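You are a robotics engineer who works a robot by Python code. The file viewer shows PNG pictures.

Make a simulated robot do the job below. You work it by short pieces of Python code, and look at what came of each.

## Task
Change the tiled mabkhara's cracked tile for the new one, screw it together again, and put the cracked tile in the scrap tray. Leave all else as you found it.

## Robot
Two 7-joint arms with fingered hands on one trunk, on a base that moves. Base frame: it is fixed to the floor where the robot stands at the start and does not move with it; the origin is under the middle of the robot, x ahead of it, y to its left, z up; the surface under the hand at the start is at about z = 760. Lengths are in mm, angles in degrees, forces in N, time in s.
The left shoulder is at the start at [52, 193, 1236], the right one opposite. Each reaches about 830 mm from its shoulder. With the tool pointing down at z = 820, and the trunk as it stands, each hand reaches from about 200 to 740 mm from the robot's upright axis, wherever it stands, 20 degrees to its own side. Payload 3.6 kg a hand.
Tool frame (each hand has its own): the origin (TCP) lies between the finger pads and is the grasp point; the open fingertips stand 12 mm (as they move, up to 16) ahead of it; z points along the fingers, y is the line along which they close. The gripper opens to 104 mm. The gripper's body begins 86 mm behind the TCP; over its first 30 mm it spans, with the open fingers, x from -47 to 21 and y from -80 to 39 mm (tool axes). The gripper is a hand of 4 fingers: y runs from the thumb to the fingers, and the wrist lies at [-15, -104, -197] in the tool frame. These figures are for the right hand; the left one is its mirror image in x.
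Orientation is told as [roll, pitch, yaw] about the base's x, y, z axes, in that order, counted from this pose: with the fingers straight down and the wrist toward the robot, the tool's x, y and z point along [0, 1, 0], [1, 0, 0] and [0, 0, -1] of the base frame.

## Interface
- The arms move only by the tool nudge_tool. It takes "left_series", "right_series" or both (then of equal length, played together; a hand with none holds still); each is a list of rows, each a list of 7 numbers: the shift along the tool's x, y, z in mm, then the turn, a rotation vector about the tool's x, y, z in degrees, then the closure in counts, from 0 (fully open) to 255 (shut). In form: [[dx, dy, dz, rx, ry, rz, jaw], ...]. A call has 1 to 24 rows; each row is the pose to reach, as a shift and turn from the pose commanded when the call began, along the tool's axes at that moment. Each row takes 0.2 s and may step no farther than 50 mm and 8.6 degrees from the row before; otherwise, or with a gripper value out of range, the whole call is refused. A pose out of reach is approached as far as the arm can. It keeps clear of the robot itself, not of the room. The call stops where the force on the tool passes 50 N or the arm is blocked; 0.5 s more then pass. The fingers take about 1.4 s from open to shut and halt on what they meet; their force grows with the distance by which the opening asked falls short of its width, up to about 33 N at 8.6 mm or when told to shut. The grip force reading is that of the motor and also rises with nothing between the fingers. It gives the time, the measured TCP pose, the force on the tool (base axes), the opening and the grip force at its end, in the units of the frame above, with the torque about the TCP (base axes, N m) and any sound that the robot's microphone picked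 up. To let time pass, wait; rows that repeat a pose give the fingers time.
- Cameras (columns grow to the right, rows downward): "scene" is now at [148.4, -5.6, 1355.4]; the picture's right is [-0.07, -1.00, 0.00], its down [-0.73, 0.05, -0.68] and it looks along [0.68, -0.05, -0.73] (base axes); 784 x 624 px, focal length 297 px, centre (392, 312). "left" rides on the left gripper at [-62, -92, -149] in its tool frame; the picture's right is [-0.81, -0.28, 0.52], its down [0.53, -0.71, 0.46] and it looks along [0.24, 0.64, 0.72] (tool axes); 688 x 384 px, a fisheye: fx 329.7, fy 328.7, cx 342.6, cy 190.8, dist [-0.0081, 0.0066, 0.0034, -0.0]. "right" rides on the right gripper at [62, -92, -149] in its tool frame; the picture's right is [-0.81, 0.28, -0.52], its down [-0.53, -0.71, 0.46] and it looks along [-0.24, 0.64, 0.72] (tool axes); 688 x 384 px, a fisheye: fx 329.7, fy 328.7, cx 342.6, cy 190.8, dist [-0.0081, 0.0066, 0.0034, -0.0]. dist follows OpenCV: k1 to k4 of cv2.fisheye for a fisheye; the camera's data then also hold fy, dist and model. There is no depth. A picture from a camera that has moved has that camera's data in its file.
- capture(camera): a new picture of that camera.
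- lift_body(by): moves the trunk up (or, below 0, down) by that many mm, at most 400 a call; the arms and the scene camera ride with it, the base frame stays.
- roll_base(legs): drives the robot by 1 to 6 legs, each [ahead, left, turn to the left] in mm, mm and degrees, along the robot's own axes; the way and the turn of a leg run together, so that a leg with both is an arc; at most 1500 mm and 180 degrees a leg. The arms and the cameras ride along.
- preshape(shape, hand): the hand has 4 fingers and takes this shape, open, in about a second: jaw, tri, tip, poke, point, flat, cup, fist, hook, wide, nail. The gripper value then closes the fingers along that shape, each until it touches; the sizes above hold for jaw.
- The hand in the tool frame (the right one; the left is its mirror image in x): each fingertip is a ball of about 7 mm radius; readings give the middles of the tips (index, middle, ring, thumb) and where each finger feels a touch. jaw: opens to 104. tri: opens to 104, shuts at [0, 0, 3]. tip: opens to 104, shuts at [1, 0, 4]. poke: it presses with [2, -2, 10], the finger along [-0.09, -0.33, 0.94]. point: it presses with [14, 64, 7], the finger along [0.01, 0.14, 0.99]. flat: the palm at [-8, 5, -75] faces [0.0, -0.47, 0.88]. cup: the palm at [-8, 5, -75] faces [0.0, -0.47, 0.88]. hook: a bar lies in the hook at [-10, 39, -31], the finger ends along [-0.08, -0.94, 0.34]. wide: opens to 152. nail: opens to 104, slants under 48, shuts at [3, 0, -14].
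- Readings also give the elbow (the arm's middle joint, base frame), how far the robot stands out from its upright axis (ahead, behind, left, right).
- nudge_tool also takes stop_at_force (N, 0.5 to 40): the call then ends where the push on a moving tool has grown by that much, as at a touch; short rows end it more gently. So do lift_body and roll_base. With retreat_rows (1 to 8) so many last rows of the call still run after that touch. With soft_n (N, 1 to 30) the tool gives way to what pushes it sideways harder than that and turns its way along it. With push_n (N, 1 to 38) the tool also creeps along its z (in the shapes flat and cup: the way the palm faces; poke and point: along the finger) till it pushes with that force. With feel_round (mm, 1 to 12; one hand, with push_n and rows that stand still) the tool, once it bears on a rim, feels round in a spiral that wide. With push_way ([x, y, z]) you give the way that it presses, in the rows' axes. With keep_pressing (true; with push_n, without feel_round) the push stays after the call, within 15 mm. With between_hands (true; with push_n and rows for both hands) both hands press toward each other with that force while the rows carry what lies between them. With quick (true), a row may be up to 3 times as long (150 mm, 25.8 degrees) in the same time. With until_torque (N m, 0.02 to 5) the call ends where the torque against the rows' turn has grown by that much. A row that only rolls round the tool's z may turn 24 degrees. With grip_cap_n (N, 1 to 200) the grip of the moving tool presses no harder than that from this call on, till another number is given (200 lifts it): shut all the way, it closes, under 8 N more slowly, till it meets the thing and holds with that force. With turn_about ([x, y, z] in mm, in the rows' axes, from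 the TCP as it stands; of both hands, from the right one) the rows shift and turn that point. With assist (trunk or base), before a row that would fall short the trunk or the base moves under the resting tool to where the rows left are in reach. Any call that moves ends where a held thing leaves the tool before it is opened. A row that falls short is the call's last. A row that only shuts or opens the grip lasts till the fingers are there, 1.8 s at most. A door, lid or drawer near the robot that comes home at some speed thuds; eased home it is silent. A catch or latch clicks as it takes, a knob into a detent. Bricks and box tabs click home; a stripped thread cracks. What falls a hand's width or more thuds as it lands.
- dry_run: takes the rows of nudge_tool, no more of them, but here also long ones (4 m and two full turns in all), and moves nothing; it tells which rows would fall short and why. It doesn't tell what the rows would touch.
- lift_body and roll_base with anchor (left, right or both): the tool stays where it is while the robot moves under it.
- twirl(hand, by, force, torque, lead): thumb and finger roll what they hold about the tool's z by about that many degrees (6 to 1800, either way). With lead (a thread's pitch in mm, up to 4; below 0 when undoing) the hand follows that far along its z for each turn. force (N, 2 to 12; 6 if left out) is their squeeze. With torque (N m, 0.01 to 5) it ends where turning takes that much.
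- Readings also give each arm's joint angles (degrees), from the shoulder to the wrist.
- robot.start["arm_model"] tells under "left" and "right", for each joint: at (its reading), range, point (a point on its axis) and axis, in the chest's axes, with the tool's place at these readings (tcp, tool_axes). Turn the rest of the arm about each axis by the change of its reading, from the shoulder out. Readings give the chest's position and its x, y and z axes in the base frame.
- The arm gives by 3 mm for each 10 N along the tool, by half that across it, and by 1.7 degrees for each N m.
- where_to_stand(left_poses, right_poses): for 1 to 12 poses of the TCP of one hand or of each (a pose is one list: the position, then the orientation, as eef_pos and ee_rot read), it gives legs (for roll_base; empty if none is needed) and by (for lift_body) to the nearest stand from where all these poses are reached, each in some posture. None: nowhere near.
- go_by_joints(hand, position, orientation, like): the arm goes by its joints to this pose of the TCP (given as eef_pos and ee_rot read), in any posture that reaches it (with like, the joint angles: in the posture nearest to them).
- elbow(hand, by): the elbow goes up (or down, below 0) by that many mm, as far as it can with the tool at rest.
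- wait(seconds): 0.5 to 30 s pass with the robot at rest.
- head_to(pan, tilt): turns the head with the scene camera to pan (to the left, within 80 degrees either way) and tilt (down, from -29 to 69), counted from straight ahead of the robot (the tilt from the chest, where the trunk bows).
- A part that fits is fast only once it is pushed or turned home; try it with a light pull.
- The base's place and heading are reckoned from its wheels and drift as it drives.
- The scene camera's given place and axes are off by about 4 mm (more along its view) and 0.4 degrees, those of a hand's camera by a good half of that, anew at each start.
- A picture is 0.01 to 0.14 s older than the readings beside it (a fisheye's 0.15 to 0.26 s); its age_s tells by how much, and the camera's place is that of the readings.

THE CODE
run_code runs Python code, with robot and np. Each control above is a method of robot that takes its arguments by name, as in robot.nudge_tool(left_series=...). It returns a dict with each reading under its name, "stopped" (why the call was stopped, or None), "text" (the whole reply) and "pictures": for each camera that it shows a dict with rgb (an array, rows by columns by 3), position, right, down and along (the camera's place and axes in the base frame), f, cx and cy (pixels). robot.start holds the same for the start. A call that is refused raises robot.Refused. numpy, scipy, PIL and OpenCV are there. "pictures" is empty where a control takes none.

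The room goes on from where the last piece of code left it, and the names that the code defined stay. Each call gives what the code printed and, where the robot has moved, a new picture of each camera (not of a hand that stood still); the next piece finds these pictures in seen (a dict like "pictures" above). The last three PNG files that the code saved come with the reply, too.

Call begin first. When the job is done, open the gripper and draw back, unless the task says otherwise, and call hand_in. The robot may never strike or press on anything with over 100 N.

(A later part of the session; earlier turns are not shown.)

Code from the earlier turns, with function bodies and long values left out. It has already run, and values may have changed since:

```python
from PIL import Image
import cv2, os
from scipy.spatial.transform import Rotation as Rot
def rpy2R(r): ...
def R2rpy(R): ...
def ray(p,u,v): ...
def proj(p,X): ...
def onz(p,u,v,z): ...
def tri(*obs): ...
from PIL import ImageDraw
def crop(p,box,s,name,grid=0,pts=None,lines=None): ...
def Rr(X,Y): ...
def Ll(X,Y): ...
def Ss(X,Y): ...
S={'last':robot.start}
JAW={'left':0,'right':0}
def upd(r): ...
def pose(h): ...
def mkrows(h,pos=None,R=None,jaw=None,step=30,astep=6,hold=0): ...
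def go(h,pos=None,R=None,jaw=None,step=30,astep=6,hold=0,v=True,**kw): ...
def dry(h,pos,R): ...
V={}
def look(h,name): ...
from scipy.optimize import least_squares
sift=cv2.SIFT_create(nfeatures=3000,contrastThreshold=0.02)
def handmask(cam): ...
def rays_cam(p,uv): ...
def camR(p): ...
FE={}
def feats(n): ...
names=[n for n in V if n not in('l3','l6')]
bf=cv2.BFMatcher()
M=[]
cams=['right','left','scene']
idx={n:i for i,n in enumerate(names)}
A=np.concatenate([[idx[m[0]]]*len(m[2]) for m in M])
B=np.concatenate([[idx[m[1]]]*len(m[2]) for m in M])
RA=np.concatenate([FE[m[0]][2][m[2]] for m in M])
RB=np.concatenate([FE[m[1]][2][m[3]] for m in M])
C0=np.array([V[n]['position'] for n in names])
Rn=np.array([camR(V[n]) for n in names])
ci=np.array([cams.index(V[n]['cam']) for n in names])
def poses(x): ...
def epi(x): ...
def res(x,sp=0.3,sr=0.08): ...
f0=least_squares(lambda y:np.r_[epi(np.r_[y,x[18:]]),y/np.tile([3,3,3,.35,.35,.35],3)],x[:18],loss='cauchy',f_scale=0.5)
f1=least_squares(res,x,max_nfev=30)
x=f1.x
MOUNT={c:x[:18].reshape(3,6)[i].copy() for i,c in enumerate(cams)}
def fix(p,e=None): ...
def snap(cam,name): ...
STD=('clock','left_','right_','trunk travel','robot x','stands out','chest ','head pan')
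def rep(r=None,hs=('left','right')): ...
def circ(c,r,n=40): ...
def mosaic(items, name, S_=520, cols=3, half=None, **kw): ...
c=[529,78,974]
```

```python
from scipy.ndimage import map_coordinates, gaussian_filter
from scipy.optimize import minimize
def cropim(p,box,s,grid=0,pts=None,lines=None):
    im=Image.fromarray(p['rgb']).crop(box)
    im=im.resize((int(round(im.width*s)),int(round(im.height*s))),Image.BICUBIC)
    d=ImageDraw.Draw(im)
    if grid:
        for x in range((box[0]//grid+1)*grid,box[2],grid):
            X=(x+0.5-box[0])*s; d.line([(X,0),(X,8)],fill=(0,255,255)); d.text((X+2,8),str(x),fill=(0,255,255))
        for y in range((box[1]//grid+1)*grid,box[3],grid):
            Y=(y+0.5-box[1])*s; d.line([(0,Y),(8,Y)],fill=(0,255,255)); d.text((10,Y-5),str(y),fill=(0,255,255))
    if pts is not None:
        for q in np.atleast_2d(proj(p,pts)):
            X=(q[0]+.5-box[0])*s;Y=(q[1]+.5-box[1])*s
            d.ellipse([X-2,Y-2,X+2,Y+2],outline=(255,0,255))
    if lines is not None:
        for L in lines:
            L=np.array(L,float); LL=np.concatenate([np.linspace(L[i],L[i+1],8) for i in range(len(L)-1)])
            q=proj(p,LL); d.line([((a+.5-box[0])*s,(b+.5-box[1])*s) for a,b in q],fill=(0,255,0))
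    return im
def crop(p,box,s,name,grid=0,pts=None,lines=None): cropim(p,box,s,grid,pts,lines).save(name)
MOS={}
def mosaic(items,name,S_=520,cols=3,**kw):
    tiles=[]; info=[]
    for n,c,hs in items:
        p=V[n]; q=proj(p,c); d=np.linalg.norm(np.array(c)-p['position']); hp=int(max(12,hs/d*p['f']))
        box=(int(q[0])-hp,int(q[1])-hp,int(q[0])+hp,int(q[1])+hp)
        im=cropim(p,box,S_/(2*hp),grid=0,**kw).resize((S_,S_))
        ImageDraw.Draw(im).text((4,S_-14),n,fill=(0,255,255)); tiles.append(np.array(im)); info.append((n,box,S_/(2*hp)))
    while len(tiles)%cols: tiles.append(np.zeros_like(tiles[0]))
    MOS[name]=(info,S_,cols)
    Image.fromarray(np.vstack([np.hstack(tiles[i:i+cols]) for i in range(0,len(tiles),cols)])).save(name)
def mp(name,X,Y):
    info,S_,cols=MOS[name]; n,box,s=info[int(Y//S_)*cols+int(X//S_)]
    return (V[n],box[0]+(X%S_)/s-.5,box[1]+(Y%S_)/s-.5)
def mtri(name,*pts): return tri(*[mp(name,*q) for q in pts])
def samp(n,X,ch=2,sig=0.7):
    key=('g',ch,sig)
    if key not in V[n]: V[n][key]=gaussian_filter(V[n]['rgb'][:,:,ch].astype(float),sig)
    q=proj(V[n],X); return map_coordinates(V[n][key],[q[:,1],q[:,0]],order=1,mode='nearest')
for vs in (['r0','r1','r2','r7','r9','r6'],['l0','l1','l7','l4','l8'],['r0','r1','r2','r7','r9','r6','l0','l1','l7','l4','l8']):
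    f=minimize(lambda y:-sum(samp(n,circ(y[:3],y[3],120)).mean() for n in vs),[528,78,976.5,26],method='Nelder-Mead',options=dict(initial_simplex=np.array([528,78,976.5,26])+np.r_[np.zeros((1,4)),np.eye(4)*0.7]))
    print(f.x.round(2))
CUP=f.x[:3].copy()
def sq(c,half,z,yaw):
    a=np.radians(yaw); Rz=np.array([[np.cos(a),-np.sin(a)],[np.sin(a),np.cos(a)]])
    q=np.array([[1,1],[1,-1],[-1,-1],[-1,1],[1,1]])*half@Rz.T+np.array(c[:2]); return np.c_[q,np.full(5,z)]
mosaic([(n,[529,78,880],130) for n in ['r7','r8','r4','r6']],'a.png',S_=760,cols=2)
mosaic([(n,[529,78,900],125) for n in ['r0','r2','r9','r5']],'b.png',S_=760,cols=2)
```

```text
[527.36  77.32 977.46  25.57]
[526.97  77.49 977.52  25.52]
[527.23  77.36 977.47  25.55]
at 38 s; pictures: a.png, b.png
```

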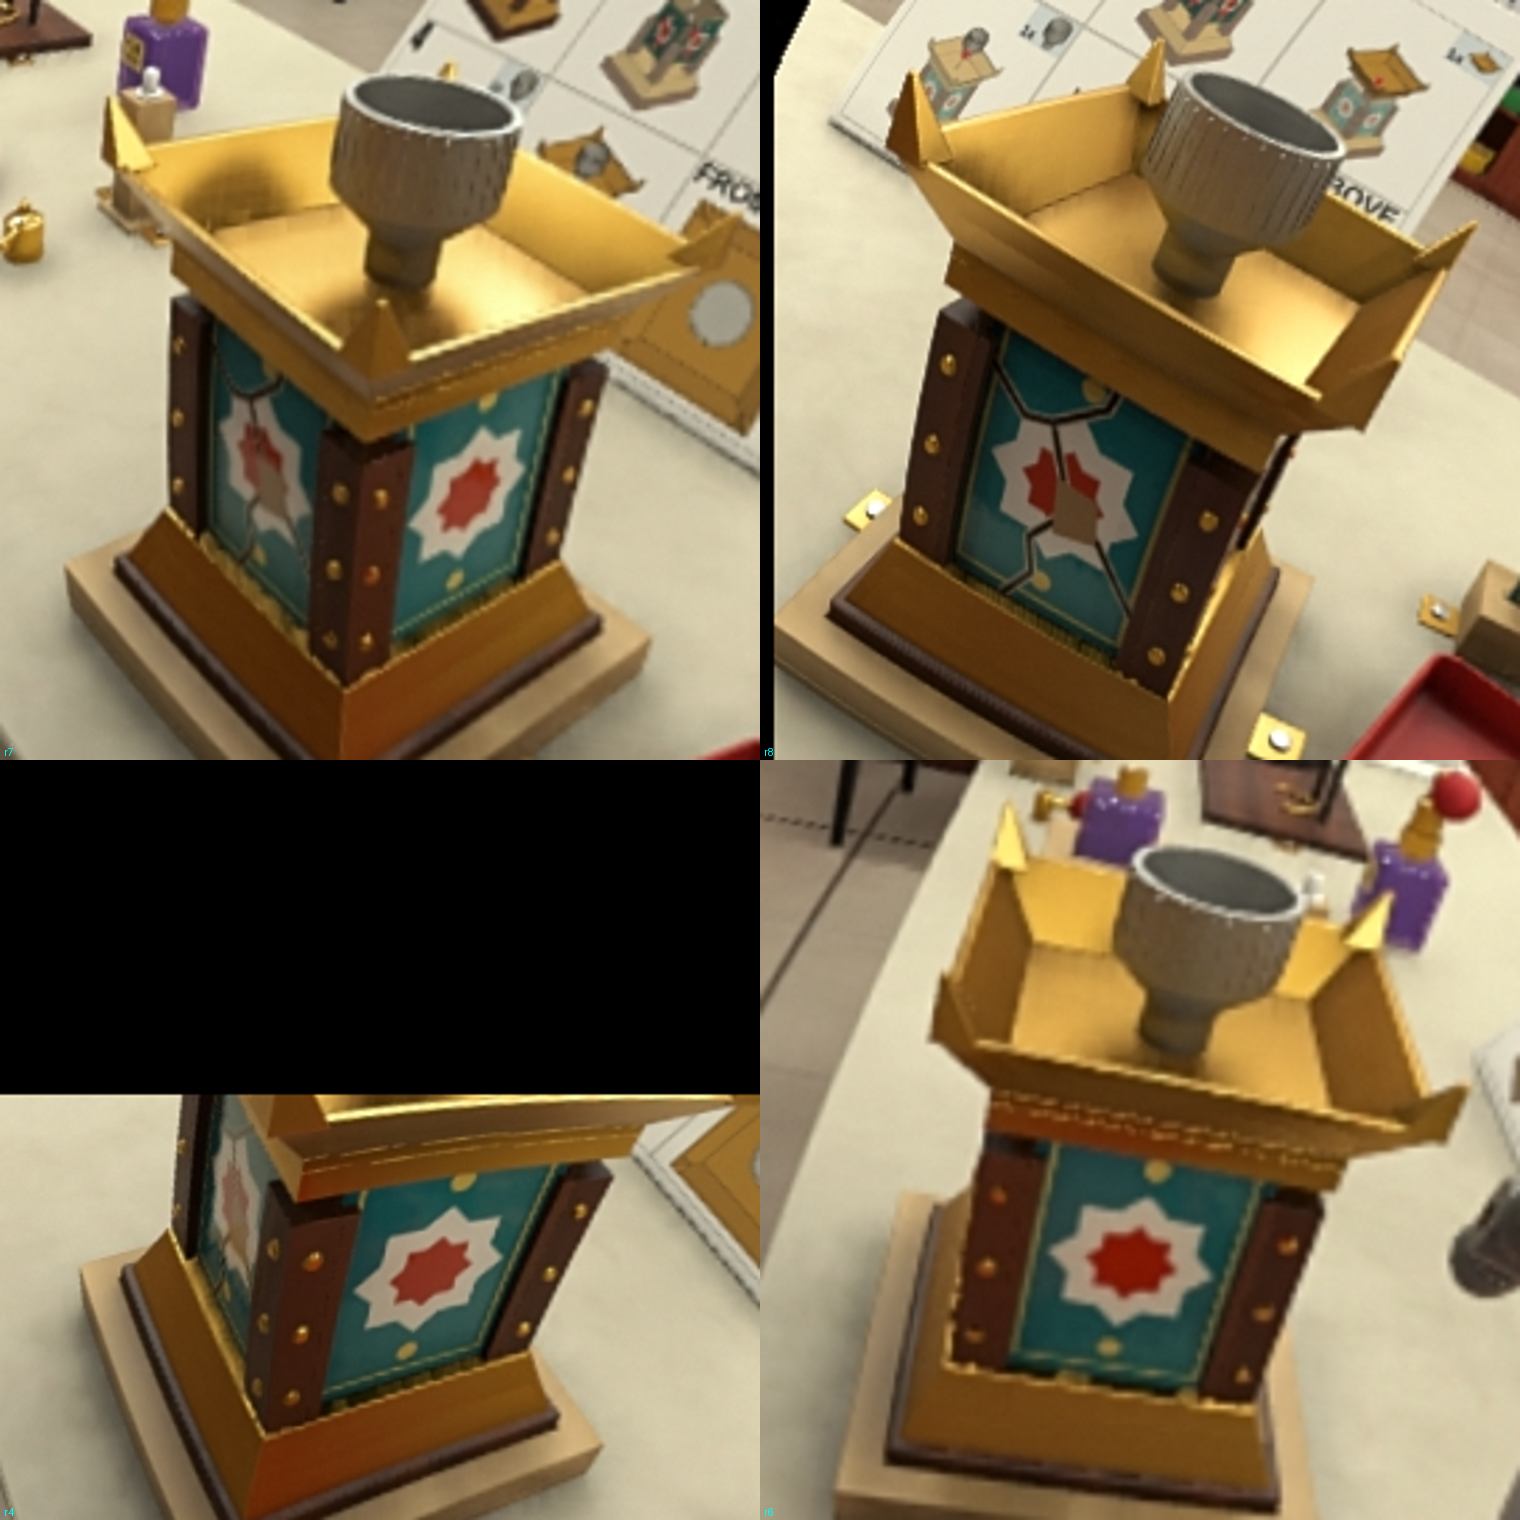

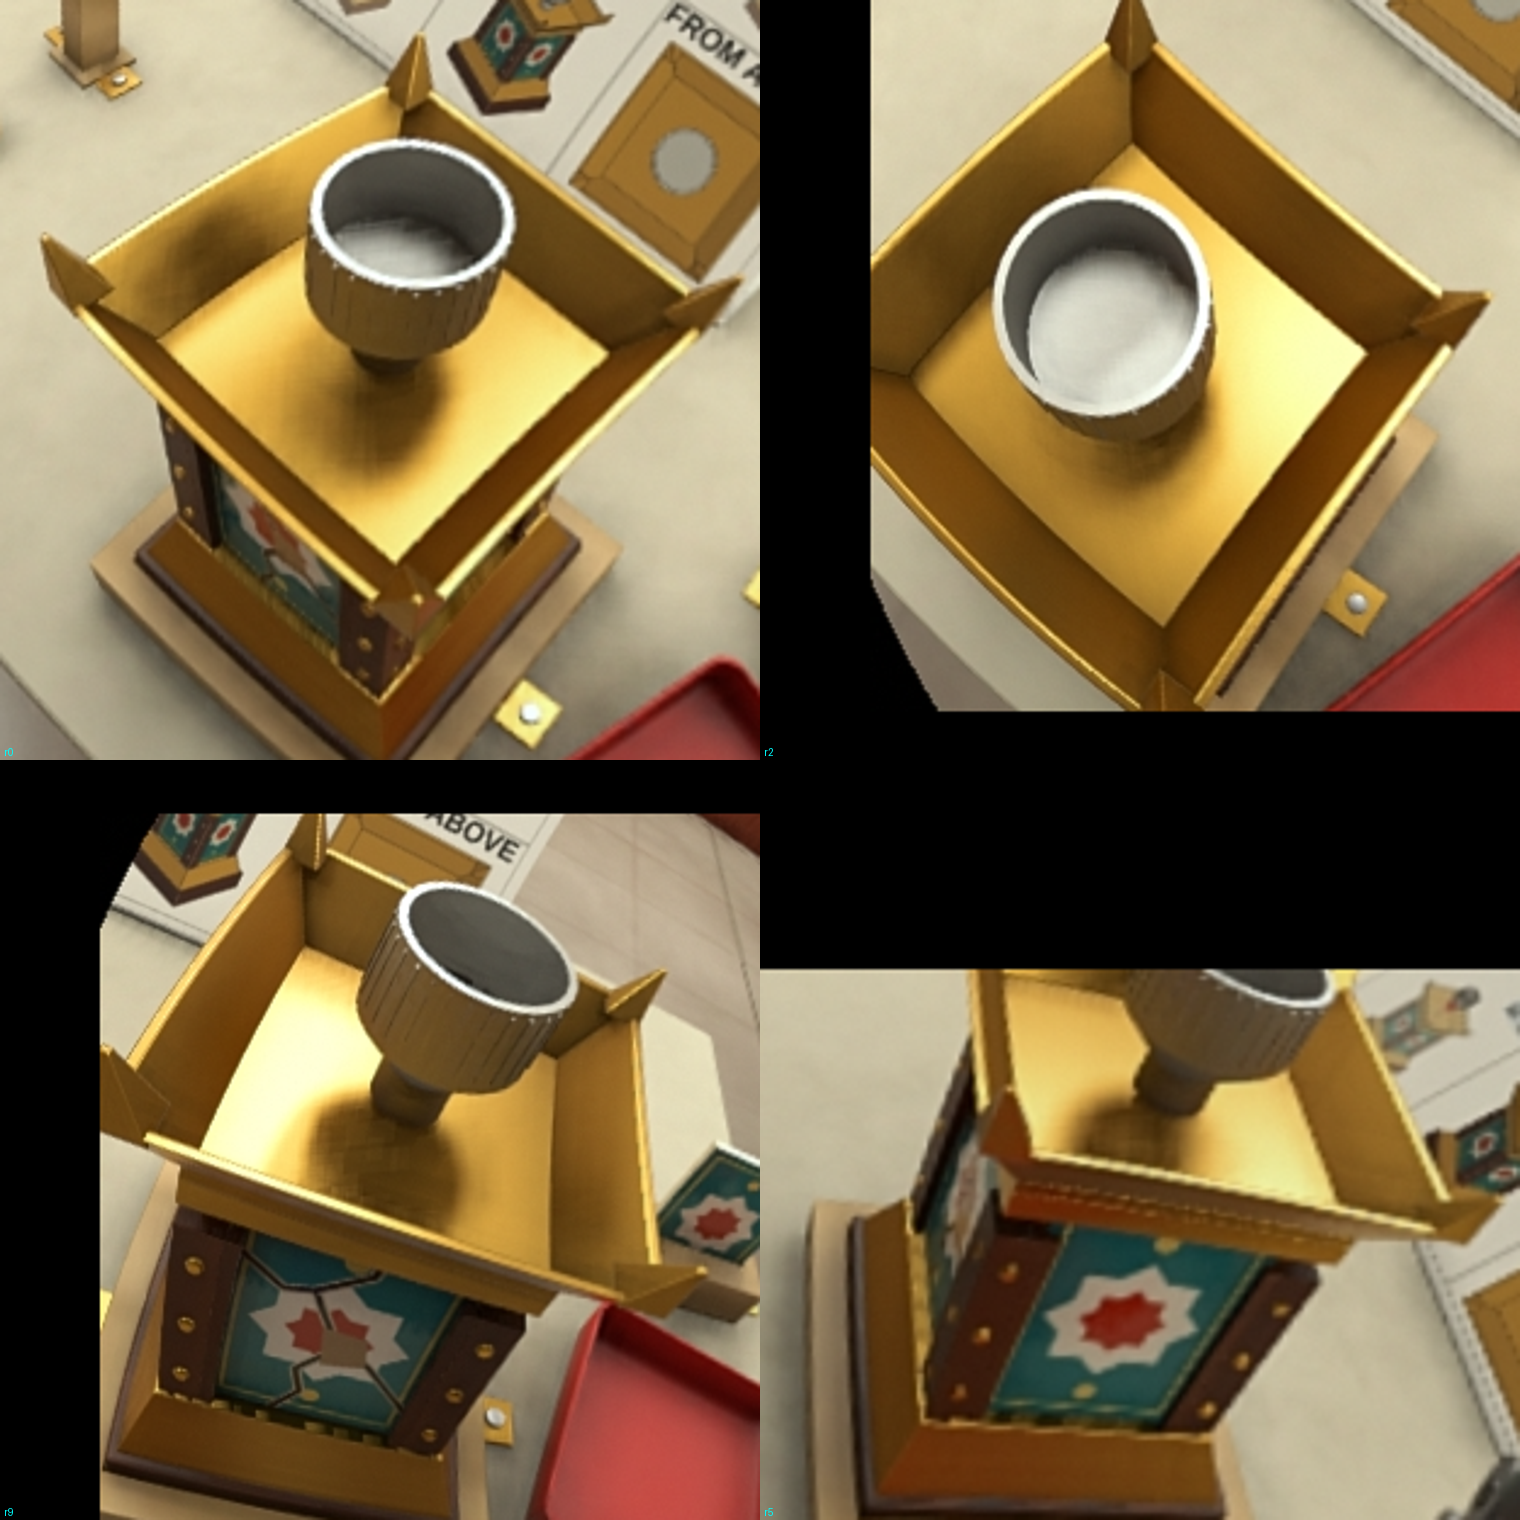

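```python
a=lambda X,Y: mp('a.png',X,Y); b=lambda X,Y: mp('b.png',X,Y)
pts={
'spike NL':(a(113,98),a(913,73),a(1007,803),b(45,235),b(106,1047)),
'spike FL':(a(451,64),a(1158,42),a(1388,894),b(421,35)),
'spike FR':(a(737,217),a(1476,224),a(1465,1087),b(740,280),b(1490,295),b(665,971)),
'spike NR':(a(383,301),a(947,975),b(707,1270),b(1010,1090)),
'floor NL':(b(160,342),b(914,374),a(1032,946)),
'floor FR':(b(609,354),b(1367,354),b(556,1056),a(1361,303)),
'floor NR':(b(395,561),b(1165,625)),
'floor FL':(b(1133,144),b(305,946)),
'skirt bot NR':(a(368,445),a(1260,473),a(297,1202),a(989,1130),b(1005,1216)),
'skirt bot NL':(a(172,272),a(946,282),b(176,1200)),
'skirt bot FR':(a(632,1153),a(1337,1190),b(1342,1263)),
'post top NR':(a(360,468),a(1257,489),a(291,1226),b(525,1325)),
'post bot NR':(a(345,687),a(1168,698),a(263,1440),a(945,1365),b(380,703),b(923,1421)),
'post bot NL':(a(166,513),a(896,539),a(168,1230),b(157,1390)),
'post bot FR':(a(559,561),a(529,1352),a(1257,1410),b(1212,1434)),
'crack dot bot':(a(258,553),a(1040,581),b(310,1395)),
'crack dot top':(a(1094,387),b(349,1267)),
'R dot bot':(a(455,580),a(407,1351),a(1109,1347),b(1084,1391)),
'R dot top':(a(487,401),a(463,1181),a(1157,1171),b(1166,1245)),
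'screw':(a(1279,739),b(531,712),b(1356,603),b(495,1418)),
}
G={}
for n,o in pts.items():
    G[n],e=tri(*o); print(n,G[n],e)
def yawof(A_,B_): d=G[A_]-G[B_]; return np.degrees(np.arctan2(d[1],d[0])),np.linalg.norm(d)
print(yawof('spike FR','spike NR'),yawof('spike FL','spike NL'),yawof('spike FL','spike FR'),yawof('post bot FR','post bot NR'),yawof('post bot NL','post bot NR'))
```

```text
spike NL [465.9 156.1 962.8] [0.9, 0.4, 0.8, 0.3, 0.3]
spike FL [606.4 139.8 962.1] [0.3, 0.6, 0.7, 0.7]
spike FR [589.7  -1.1 962.4] [0.8, 0.3, 0.2, 0.4, 0.4, 0.5]
spike NR [449.6  14.9 963.1] [0.4, 0.4, 0.3, 0.3]
floor NL [484.1 132.8 920.2] [0.2, 0.9, 0.9]
floor FR [571.5  21.8 922.3] [0.6, 1.0, 1.2, 0.5]
floor NR [471.9  33.2 921.6] [0.1, 0.1]
floor FL [583.4 121.5 921.4] [0.2, 0.2]
skirt bot NR [470.   31.4 907.6] [0.5, 0.2, 0.5, 0.6, 0.1]
skirt bot NL [481.9 136.6 908.5] [0.2, 0.2, 0.2]
skirt bot FR [574.   17.3 911.3] [0.3, 0.3, 0.6]
post top NR [469.6  31.4 901. ] [1.4, 1.7, 0.8, 1.4]
post bot NR [468.7  30.9 815.5] [0.5, 0.5, 0.9, 0.3, 0.3, 0.4]
post bot NL [481.  136.7 814.8] [1.2, 0.5, 0.6, 0.8]
post bot FR [576.3  20.3 813.8] [0.6, 0.5, 0.3, 0.9]
crack dot bot [479.5  83.1 830.2] [0.4, 0.6, 0.2]
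crack dot top [480.9  84.8 900.3] [1.4, 1.4]
R dot bot [521.9  29.7 830. ] [0.2, 0.1, 0.1, 0.2]
R dot top [522.1  30.1 901. ] [0.2, 0.0, 0.3, 0.3]
screw [516.5 -18.  764.6] [0.4, 0.7, 0.4, 0.1]
(np.float64(-6.515188100573805), np.float64(141.01241080131922)) (np.float64(-6.617542665908608), np.float64(141.44408789341463)) (np.float64(83.24062182978912), np.float64(141.8865391783167)) (np.float64(-5.6262261386357375), np.float64(108.13422215006678)) (np.float64(83.36872800082597), np.float64(106.51488158938166))
at 38 s; pictures: none, as the robot has not moved
```

```python
CEN=np.array([527.5,77.4]); YAW=-6.6
go('left',[500,260,1020],[0,0,-20],hold=1)
r=upd(robot.preshape(shape='tri',hand='left')); print(r['left_fingertips'],r['left_gripper_width'])
def jaw(h,j,**kw):
    r=upd(robot.nudge_tool(**{h+'_series':[[0,0,0,0,0,0,j]]*3},**kw)); JAW[h]=j; return r
for j in (60,100,130,160):
    r=jaw('left',j); print(j,r['left_gripper_width'],r['left_fingertips'])
look('left','ltri'); 
def dryseq(h,lst):
    p0,Rc=pose(h); rows=[]
    for p,R in lst:
        R=np.array(R,float); R=rpy2R(R) if R.shape==(3,) else R
        rows.append(list(map(float,np.r_[Rc.T@(np.array(p)-p0),Rot.from_matrix(Rc.T@R).as_rotvec(degrees=True)]))+[JAW[h]])
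    print(robot.dry_run(**{h+'_series':rows})['text'])
dryseq('left',[([527,77,1020],[0,0,-20]),([527,77,965],[0,0,-20])]+[([527,77,965],[0,0,y]) for y in range(-30,-131,-10)])
dryseq('left',[([527,77,1020],[0,0,-20]),([527,77,965],[0,0,-20])]+[([527,77,965],[0,0,y]) for y in range(-10,91,10)])
```

```text
l p [501.1, 261.5, 1019.9] r [0.0, 0.4, -19.5] F [0.9, 0.7, 0.3] M [-0.03, -0.04, -0.01] w 103.8 g 0.1
   >> left joints allow a turn about the tool's z of: [180.0, -50.0]
[[-8.1, 59.0, 3.3], [9.2, 59.5, 3.6], [25.6, -7.1, -52.5], [0.2, -60.0, 1.9]] 102.1
60 80.5 [[-8.3, 46.3, 4.1], [8.2, 45.8, 4.4], [24.8, -6.7, -54.5], [0.6, -46.4, 3.3]]
100 63.9 [[-7.9, 37.9, 4.1], [8.6, 38.6, 4.1], [25.0, -7.3, -56.2], [-0.6, -39.3, 2.8]]
130 49.5 [[-9.5, 32.0, 4.3], [9.4, 32.6, 3.8], [25.8, -6.9, -55.2], [0.1, -32.7, 3.1]]
160 38.1 [[-9.0, 26.6, 4.3], [8.6, 25.7, 3.5], [25.8, -6.9, -55.2], [0.5, -26.9, 3.3]]
every row is in reach
left fingertips at the last pose, as now bent (base frame): [[503.0, 63.0, 962.0], [517.0, 51.0, 962.0], [550.0, 66.0, 1021.0], [544.0, 97.0, 962.0]]
every row is in reach
left fingertips at the last pose, as now bent (base frame): [[536.0, 103.0, 961.0], [518.0, 103.0, 961.0], [501.0, 70.0, 1021.0], [526.0, 50.0, 963.0]]
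at 46 s; pictures: scene, left
```

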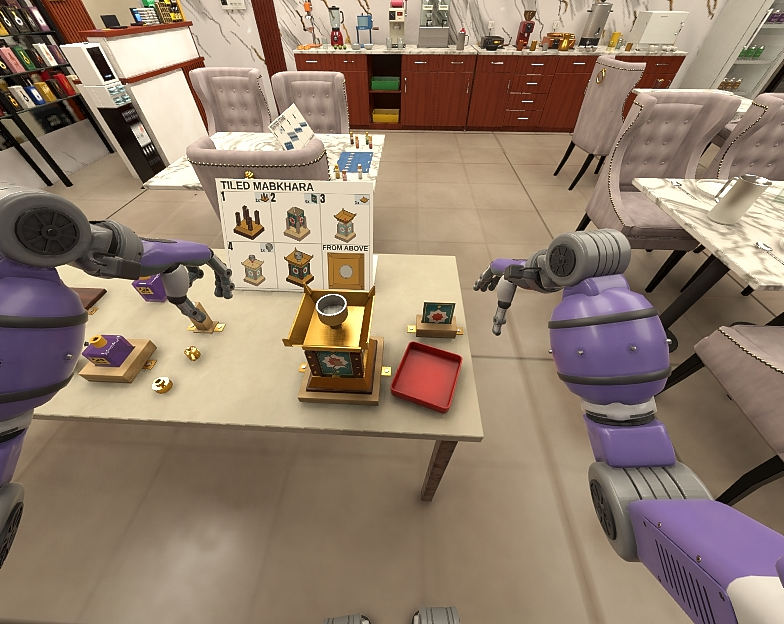

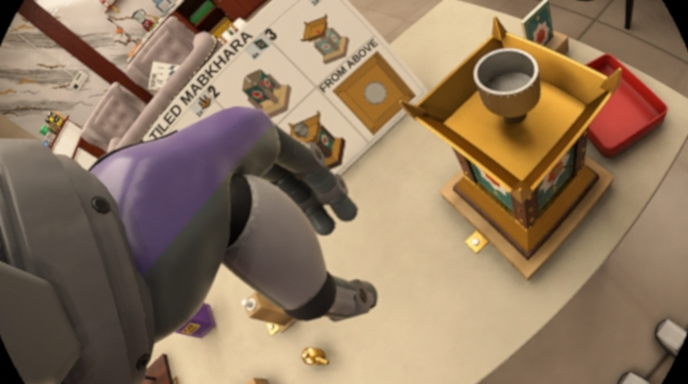

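```python
jaw('left',60)
go('right',[440,-130,960],[15,-20,10],hold=1)
go('left',[527.3,77.4,1030],[0,0,-65],hold=2)
go('left',[527.3,77.4,1000],[0,0,-65],hold=2,step=15)
print(S['last']['text'])
look('left','la'); snap('right','ra')
```

```text
r p [441.0, -131.1, 959.9] r [14.9, -20.0, 9.9] F [-0.3, -0.1, 0.1] M [-0.01, 0.02, 0.0] w 103.6 g 0.0
   >> right joints allow a turn about the tool's z of: [40.0, -240.0]
l p [525.2, 76.9, 1032.4] r [-0.3, -0.4, -65.5] F [-0.04, -0.32, -0.13] M [0.03, 0.01, 0.0] w 82.0 g 0.1
   >> left joints allow a turn about the tool's z of: [140.0, -80.0]
l p [527.7, 77.9, 998.2] r [0.1, 0.1, -64.9] F [0.07, -0.42, -0.36] M [0.02, 0.0, 0.0] w 82.0 g 0.0
   >> left joints allow a turn about the tool's z of: [140.0, -80.0]
clock: 52.3
left_eef_pos: [527.7, 77.9, 998.2]
left_ee_rot: [0.1, 0.1, -64.9]
left_wrist_force: [0.4, -0.5, 0.0]
left_mean force: [0.07, -0.42, -0.36]
left_moment: [0.02, 0.0, 0.0]
left_gripper_width: 82.0
left_finger_force: 0.0
left_shape: tri
left_fingertips: [[-8.1, 47.4, 3.6], [7.8, 46.8, 4.0], [25.8, -6.9, -55.2], [0.0, -47.7, 2.9]]
left_joint angles: [66.3, 21.6, -26.0, 95.3, 60.5, -92.8, -25.8]
left_elbow: [279.6, 294.1, 1044.9]
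right_eef_pos: [440.7, -131.2, 960.0]
right_ee_rot: [14.9, -19.9, 9.9]
right_wrist_force: [0.3, 0.8, 1.0]
right_mean force: [-0.14, -0.06, 0.02]
right_moment: [0.01, 0.0, -0.03]
right_gripper_width: 103.6
right_finger_force: 0.1
right_shape: jaw
right_fingertips: [[5.8, 57.8, 3.0], [-11.2, 60.0, 4.4], [-28.0, 59.1, -0.2], [-0.2, -58.6, 1.9]]
right_joint angles: [17.5, 14.0, 0.0, 136.5, 27.8, -73.0, 8.3]
right_elbow: [57.6, -270.2, 930.7]
left joints allow a turn about the tool's z of: [140.0, -80.0]
trunk travel left (down, up): [-464.0, 73.0]
robot x, y, heading: [0.5, 4.1, -0.2]
stands out: [583.0, 260.0, 368.0, 328.0]
chest position: [32.7, 0.4, 1243.7]
chest axes: [[0.9312, 0.0, -0.3645], [0.0, 1.0, 0.0], [0.3645, 0.0, 0.9312]]
head pan, tilt: [-3.9, 47.2]
at 53 s; pictures: scene, right, left
```

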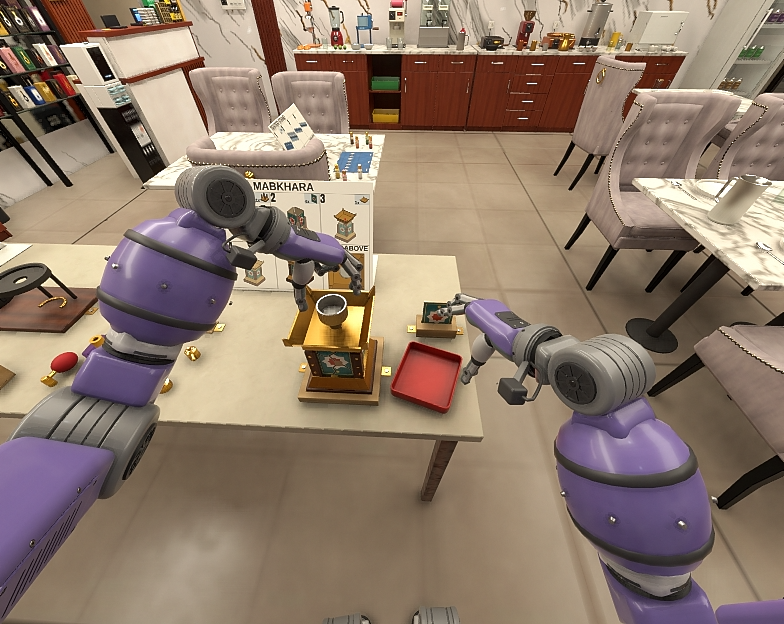

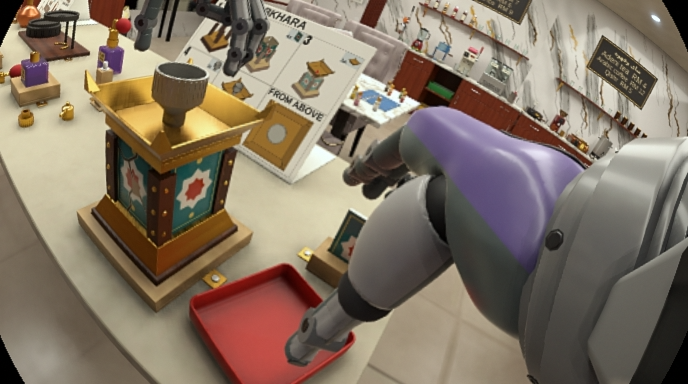

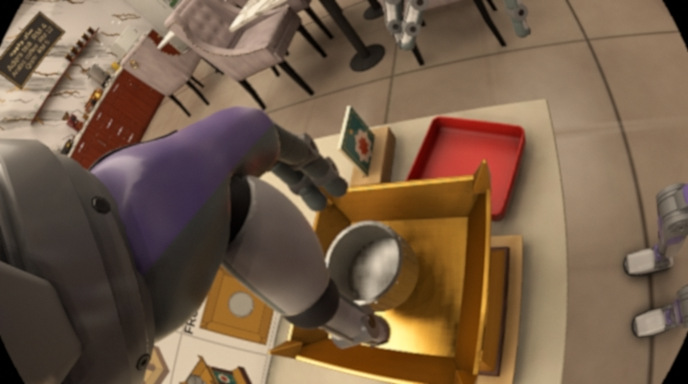

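```python
def settle(h,pos,R,n=3,tol=0.4,rtol=0.25,v=True):
    R=np.array(R,float); R=rpy2R(R) if R.shape==(3,) else R
    for i in range(n):
        p,Rc=pose(h)
        if np.linalg.norm(p-pos)<tol and np.degrees(Rot.from_matrix(Rc.T@R).magnitude())<rtol: break
        go(h,pos,R,hold=2,v=False)
    if v: rep(None,h)
def tips(h,r=None):
    r=r or S['last']; p=np.array(r[h+'_eef_pos']); R=rpy2R(r[h+'_ee_rot']); return p+np.array(r[h+'_fingertips'])@R.T
go('left',[527.3,77.4,967],[0,0,-65],step=8,hold=1,stop_at_force=5)
settle('left',[527.3,77.4,967],[0,0,-65])
r=upd(robot.nudge_tool(left_series=[[0,0,0,0,0,0,255]]*4,grip_cap_n=14)); JAW['left']=255
print(r['text']); print(tips('left'))
look('left','lb'); snap('right','rb'); rep()
crop(V['rb'],(60,0,320,200),4,'a.png',pts=tips('left'),lines=[circ(CUP,25.5)])
```

```text
l p [528.4, 77.3, 967.9] r [0.1, 0.1, -64.9] F [-0.2, 0.1, 0.4] M [0.03, 0.01, 0.02] w 82.0 g 0.0
   >> left joints allow a turn about the tool's z of: [140.0, -130.0]
l p [528.4, 76.4, 967.3] r [-0.1, -0.5, -65.3] F [0.03, 0.06, -0.13] M [-0.01, 0.0, -0.02] w 82.0 g 0.0
   >> left joints allow a turn about the tool's z of: [140.0, -130.0]
clock: 59.4
left_eef_pos: [528.8, 76.2, 967.1]
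left_ee_rot: [-0.1, -0.6, -65.3]
left_wrist_force: [1.6, -1.3, 0.3]
left_mean force: [0.37, -0.61, 0.12]
left_moment: [-0.03, 0.0, 0.0]
left_gripper_width: 44.4
left_finger_force: 14.4
left_shape: tri
left_fingertips: [[-9.2, 28.1, 3.4], [8.2, 27.7, 3.5], [24.2, -6.0, -63.5], [-0.6, -33.1, 2.5]]
left_touch: [[-8.7, 22.9, 3.9], [6.6, 24.1, 2.9], -, [-1.3, -27.7, 3.0]]
left_joint angles: [62.9, 21.7, -26.5, 93.9, 59.7, -88.9, -29.0]
left_elbow: [265.1, 296.4, 1035.1]
right_eef_pos: [440.8, -131.2, 959.9]
right_ee_rot: [14.9, -19.9, 9.9]
right_wrist_force: [-0.2, 0.4, -0.2]
right_mean force: [-0.07, -0.06, 0.12]
right_moment: [-0.02, 0.01, -0.04]
right_gripper_width: 103.6
right_finger_force: 0.2
right_shape: jaw
right_fingertips: [[5.8, 57.8, 3.0], [-11.2, 60.0, 4.4], [-28.0, 59.1, -0.2], [-0.2, -58.6, 1.9]]
right_joint angles: [17.5, 14.0, 0.0, 136.5, 27.8, -73.0, 8.3]
right_elbow: [57.6, -270.2, 930.7]
left joints allow a turn about the tool's z of: [140.0, -130.0]
trunk travel left (down, up): [-464.0, 73.0]
robot x, y, heading: [0.5, 4.1, -0.2]
stands out: [583.0, 260.0, 369.0, 328.0]
chest position: [32.9, 0.3, 1243.6]
chest axes: [[0.9311, 0.0, -0.3647], [0.0, 1.0, 0.0001], [0.3647, -0.0001, 0.9311]]
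head pan, tilt: [-3.9, 47.2]
[[ 532.19257473   46.79327532  964.01050488]
 [ 547.83386719   54.42622145  963.87595475]
 [ 548.10180897   92.41314678 1030.49135621]
 [ 514.43122499  105.99365442  964.25457197]]
l p [528.8, 76.2, 967.1] r [-0.1, -0.6, -65.3] F [1.59, -0.8, -0.01] M [-0.08, -0.02, 0.04] w 44.4 g 13.4
r p [440.8, -131.2, 959.9] r [14.9, -19.9, 9.9] F [-0.44, 0.32, -0.1] M [-0.01, 0.01, 0.01] w 103.6 g 0.1
   >> left_touch: [[-7.8, 23.0, 3.6], [7.3, 24.0, 3.0], -, [-0.6, -28.2, 3.5]]
at 60 s; pictures: scene, left, a.png
```

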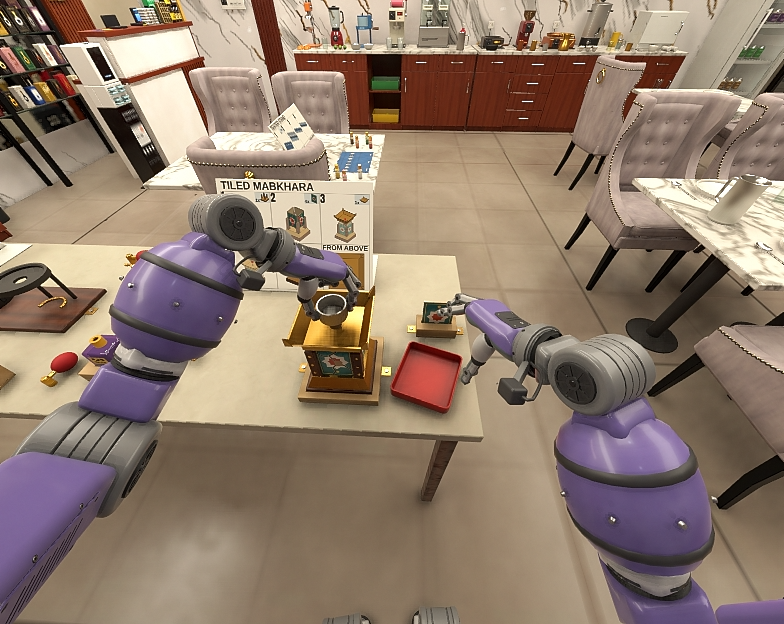

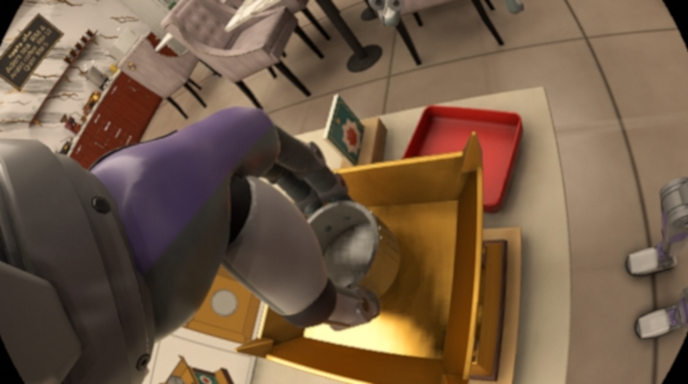

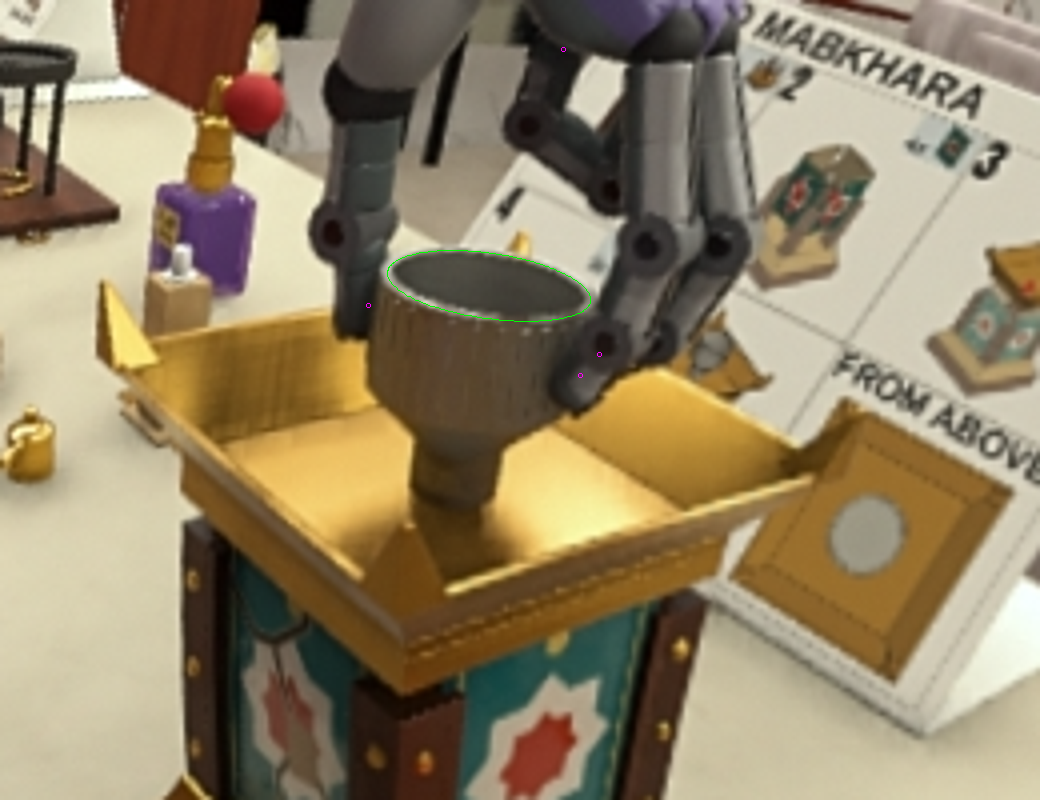

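```python
def short(r,h):
    print(r['clock'],'p',r[h+'_eef_pos'],'r',r[h+'_ee_rot'],'F',r.get(h+'_mean force',r[h+'_wrist_force']),'M',r[h+'_moment'],'w',r[h+'_gripper_width'],'g',r[h+'_finger_force'],r['stopped'] or '',[l for l in r['text'].split('\n') if not l.startswith(STD)])
for i in range(8):
    r=upd(robot.nudge_tool(left_series=[[0,0,0,0,0,-1.5,255],[0,0,0,0,0,-3,255],[0,0,0,0,0,-3,255],[0,0,0,0,0,-3,255]],turn_about=[-0.3,-1.5,0],until_torque=1.0))
    short(r,'left'); print('    ',r['left_fingertips'],r.get('left_touch'))
    if r['stopped']: break
```

```text
60.8 p [528.7, 75.9, 967.1] r [0.1, -0.6, -62.4] F [1.32, -0.45, 0.02] M [-0.04, 0.0, -0.02] w 43.8 g 13.7  ["left joints allow a turn about the tool's z of: [140.0, -120.0]"]
     [[-9.2, 26.9, 3.6], [8.2, 27.7, 3.5], [26.7, -3.8, -65.6], [0.4, -34.4, 3.4]] [[-7.6, 22.9, 3.8], [6.6, 23.7, 2.9], None, [-0.9, -29.0, 3.2]]
61.9 p [528.7, 75.7, 966.9] r [0.0, -0.6, -59.5] F [2.63, -0.49, -0.14] M [-0.01, 0.0, -0.03] w 43.6 g 14.0  ["left joints allow a turn about the tool's z of: [140.0, -120.0]"]
     [[-9.2, 26.9, 3.6], [8.2, 27.7, 3.5], [26.7, -3.8, -65.6], [-0.6, -33.1, 2.6]] [[-8.8, 22.6, 3.9], [7.2, 22.9, 3.1], None, [-1.0, -29.3, 3.4]]
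62.8 p [529.1, 76.1, 967.1] r [-0.4, -0.4, -56.3] F [4.18, -0.86, -0.04] M [-0.07, -0.08, -0.03] w 43.2 g 13.8  ["left joints allow a turn about the tool's z of: [150.0, -120.0]"]
     [[-9.1, 27.0, 3.1], [8.2, 27.7, 3.5], [26.7, -3.8, -65.6], [-1.4, -33.2, 3.2]] [[-8.0, 23.7, 4.5], [7.2, 24.2, 3.2], None, [-2.1, -28.7, 2.6]]
63.7 p [529.1, 76.0, 966.9] r [-0.3, -0.1, -53.3] F [3.17, -0.04, 0.04] M [0.0, -0.02, -0.02] w 43.7 g 14.0  ["left joints allow a turn about the tool's z of: [150.0, -110.0]"]
     [[-8.9, 27.3, 4.8], [8.2, 27.7, 3.5], [26.7, -3.8, -65.6], [-1.4, -33.2, 3.2]] [[-7.4, 22.6, 3.6], [7.0, 23.0, 2.1], None, [-1.9, -29.7, 2.7]]
64.6 p [529.0, 76.2, 966.8] r [-0.2, -0.5, -50.7] F [3.3, -1.81, 0.12] M [0.0, 0.01, -0.02] w 44.2 g 13.9  ["left joints allow a turn about the tool's z of: [150.0, -110.0]"]
     [[-9.6, 27.8, 4.2], [8.2, 27.7, 3.5], [26.7, -3.8, -65.6], [-1.4, -33.2, 3.2]] [[-7.9, 23.2, 3.6], [6.9, 23.7, 3.7], None, [-2.0, -29.4, 3.5]]
65.5 p [529.0, 75.9, 966.9] r [-0.3, -0.4, -47.2] F [3.54, -0.8, 0.07] M [-0.02, -0.04, -0.03] w 44.2 g 14.1  ["left joints allow a turn about the tool's z of: [160.0, -80.0]"]
     [[-8.4, 27.0, 3.9], [8.2, 27.7, 3.5], [26.7, -3.8, -65.6], [0.9, -33.3, 2.8]] [[-8.6, 22.8, 3.2], [6.1, 23.5, 3.0], None, [-1.3, -28.6, 2.3]]
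66.4 p [529.1, 76.0, 967.0] r [0.0, -0.3, -44.2] F [3.44, -0.89, -0.04] M [-0.06, -0.06, -0.03] w 44.2 g 14.2  ["left joints allow a turn about the tool's z of: [160.0, -110.0]"]
     [[-8.4, 27.0, 3.9], [8.2, 27.7, 3.5], [26.7, -3.8, -65.6], [0.9, -33.3, 2.8]] [[-8.2, 23.4, 4.8], [7.2, 24.1, 2.5], None, [-1.5, -28.5, 3.1]]
67.3 p [529.2, 76.2, 967.0] r [0.0, -0.4, -41.2] F [3.64, -0.65, -0.23] M [-0.02, -0.07, 0.0] w 44.2 g 14.2  ["left joints allow a turn about the tool's z of: [160.0, -100.0]"]
     [[-9.4, 29.2, 4.4], [8.2, 27.7, 3.5], [26.7, -3.8, -65.6], [-1.2, -33.1, 2.2]] [[-8.6, 23.1, 4.3], [7.4, 23.7, 3.3], None, [-1.3, -28.6, 3.2]]
at 67 s; pictures: scene, left
```

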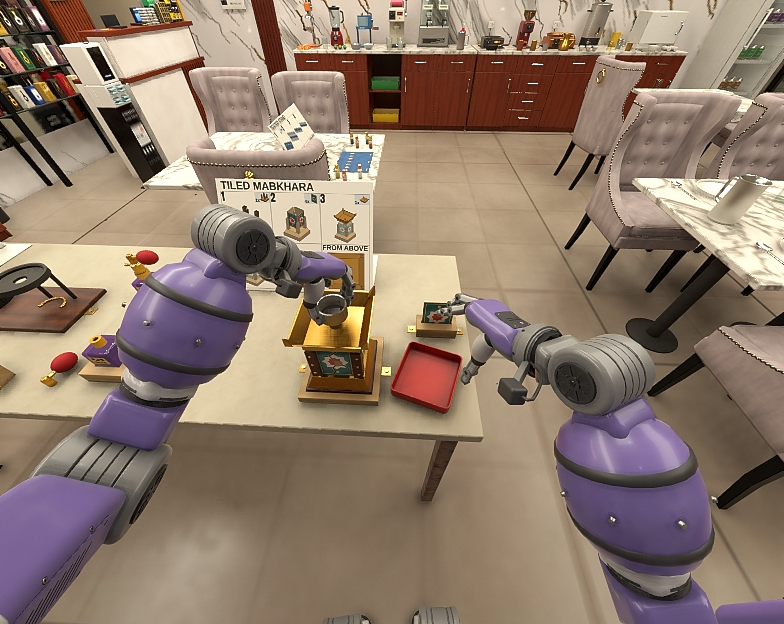

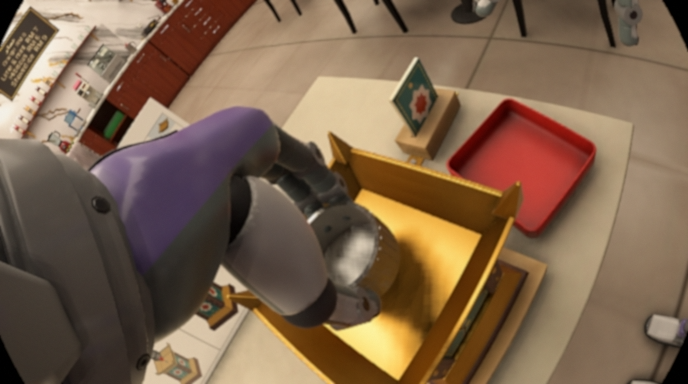

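```python
def turn(h,deg,about=(0,-1.0,0),dz=0,stepdeg=6,**kw):
    # deg>0: anticlockwise seen from above; dz>0: up
    n=int(np.ceil(abs(deg)/stepdeg)); j=JAW[h]
    rows=[[0,0,-dz*(i+1)/n,0,0,-deg*(i+1)/n,j] for i in range(n)]
    rows+= [rows[-1]]*min(2,24-n)
    return upd(robot.nudge_tool(**{h+'_series':rows},turn_about=list(about),**kw))
def rimfit(vs,c0,r=25.55,free=(0,1,2)):
    c0=np.array(c0,float); free=list(free)
    def cost(y):
        c=c0.copy(); c[free]=y; return -sum(samp(n,circ(c,r,120)).mean() for n in vs)
    best=None
    for dz in (-2,0,2):
        s=c0.copy(); s[2]+=dz
        f=minimize(cost,s[free],method='Nelder-Mead',options=dict(initial_simplex=s[free]+np.r_[np.zeros((1,len(free))),np.eye(len(free))*0.7]))
        if best is None or f.fun<best.fun: best=f
    c=c0.copy(); c[free]=best.x; return c.round(2)
TOT=24
r=turn('left',66,about=(-0.3,-1.5,0),dz=0.4,until_torque=0.6); short(r,'left'); TOT+=66
r=jaw('left',75); short(r,'left')
look('right','rc'); snap('left','lc')
print(rimfit(['ra'],CUP,free=[2]),rimfit(['rc'],CUP,free=[2]))
crop(V['rc'],(60,0,320,200),4,'a.png',lines=[circ(CUP,25.5)])
```

```text
70.0 p [529.4, 78.4, 966.8] r [-0.4, 0.0, 25.0] F [3.38, 0.37, 0.37] M [0.02, -0.04, -0.04] w 44.1 g 13.6  ["left joints allow a turn about the tool's z of: [230.0, 0.0]"]
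71.8 p [528.3, 77.9, 966.7] r [-0.3, 0.1, 25.0] F [1.0, 0.32, 0.06] M [-0.01, -0.01, -0.01] w 74.8 g 0.1  ["left joints allow a turn about the tool's z of: [230.0, 0.0]"]
[527.23  77.36 978.31] [527.23  77.36 978.38]
at 72 s; pictures: scene, left, a.png
```

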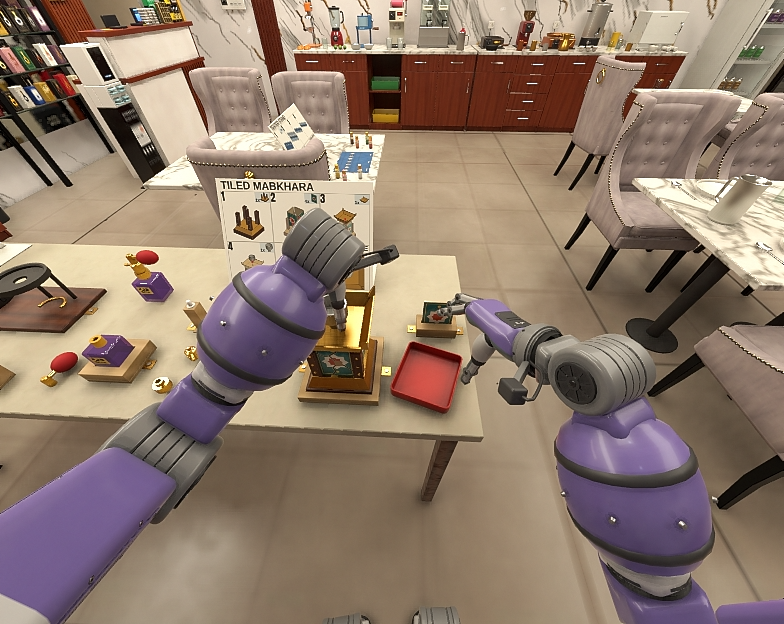

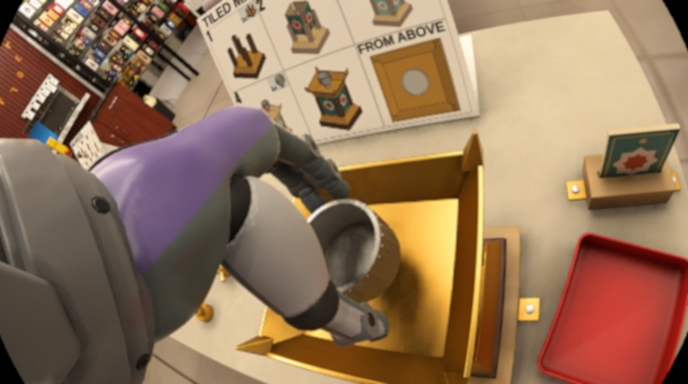

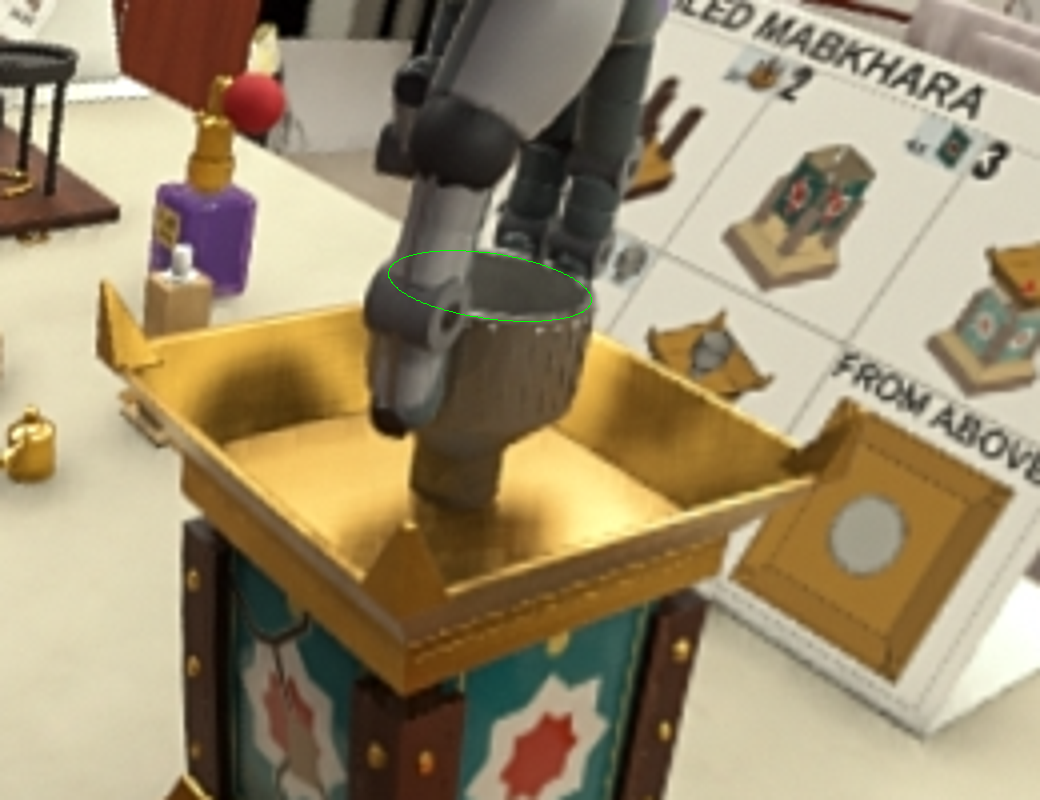

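```python
AX=np.array([528.2,77.4])
def stroke_un(z,y0=-80,deg=90,tag=None):
    global TOT
    go('left',[AX[0],AX[1],z],[0,0,y0],astep=8,hold=2,v=False)
    settle('left',[AX[0],AX[1],z],[0,0,y0],n=2,tol=0.6,rtol=0.4,v=False)
    look('right','u%d'%TOT); print('turned',TOT,'rim',rimfit(['u%d'%TOT],CUP+[0,0,z-967+0.8],free=[2]))
    r=upd(robot.nudge_tool(left_series=[[0,0,0,0,0,0,255]]*3,grip_cap_n=10)); JAW['left']=255; short(r,'left'); print('    ',r.get('left_touch'))
    r=turn('left',deg,about=(0,-0.5,0),dz=0.5,until_torque=0.6); short(r,'left'); TOT+=deg
    if r['stopped']: return 'stop'
    r=upd(robot.nudge_tool(left_series=[[0,0,-0.7,0,0,0,255],[0,0,-1.4,0,0,0,255]]+[[0,0,-1.4,0,0,0,255]]*3)); short(r,'left')
    fz=r['left_mean force'][2]
    if fz>-1.8: return 'free?'
    upd(robot.nudge_tool(left_series=[[0,0,1.4,0,0,0,255]]*2)); jaw('left',75)
for k in range(3):
    s=stroke_un(967+0.5*(k+1)); print(s)
    if s: break
```

```text
turned 90 rim [527.23  77.36 978.81]
79.6 p [528.4, 76.7, 967.6] r [0.1, 0.1, -79.9] F [0.3, -0.38, 0.34] M [-0.02, 0.03, -0.01] w 45.5 g 10.0  ["left joints allow a turn about the tool's z of: [120.0, -110.0]"]
     [[-7.0, 24.6, 4.0], [8.5, 23.9, 3.9], None, [0.0, -28.0, 3.1]]
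83.4 p [529.9, 77.4, 968.4] r [-0.4, 0.1, 9.9] F [0.67, 1.56, 0.09] M [-0.01, -0.03, -0.01] w 44.4 g 9.3  ["left joints allow a turn about the tool's z of: [210.0, -20.0]"]
84.4 p [529.9, 77.3, 968.6] r [-0.3, 0.2, 9.8] F [2.89, 0.97, -2.26] M [0.02, -0.03, -0.05] w 44.4 g 10.2  ["left joints allow a turn about the tool's z of: [210.0, -20.0]"]
None
turned 180 rim [527.23  77.36 979.1 ]
93.4 p [526.8, 76.3, 967.5] r [0.0, 0.1, -79.8] F [0.07, -0.75, -0.14] M [0.03, -0.03, -0.03] w 45.6 g 9.3  ["left joints allow a turn about the tool's z of: [120.0, -110.0]"]
     [[-6.6, 23.9, 4.0], [8.1, 24.4, 4.0], None, [0.7, -27.8, 3.1]]
97.2 p [529.4, 76.8, 968.3] r [0.2, -0.2, 10.5] F [3.49, -0.64, -0.28] M [0.02, -0.02, -0.05] w 45.5 g 10.0  ["left joints allow a turn about the tool's z of: [210.0, -20.0]"]
98.3 p [529.3, 76.9, 968.5] r [0.1, -0.1, 10.6] F [3.71, -0.88, -1.63] M [-0.01, -0.04, -0.02] w 45.5 g 9.9  ["left joints allow a turn about the tool's z of: [210.0, -20.0]"]
free?
at 98 s; pictures: scene, left
```

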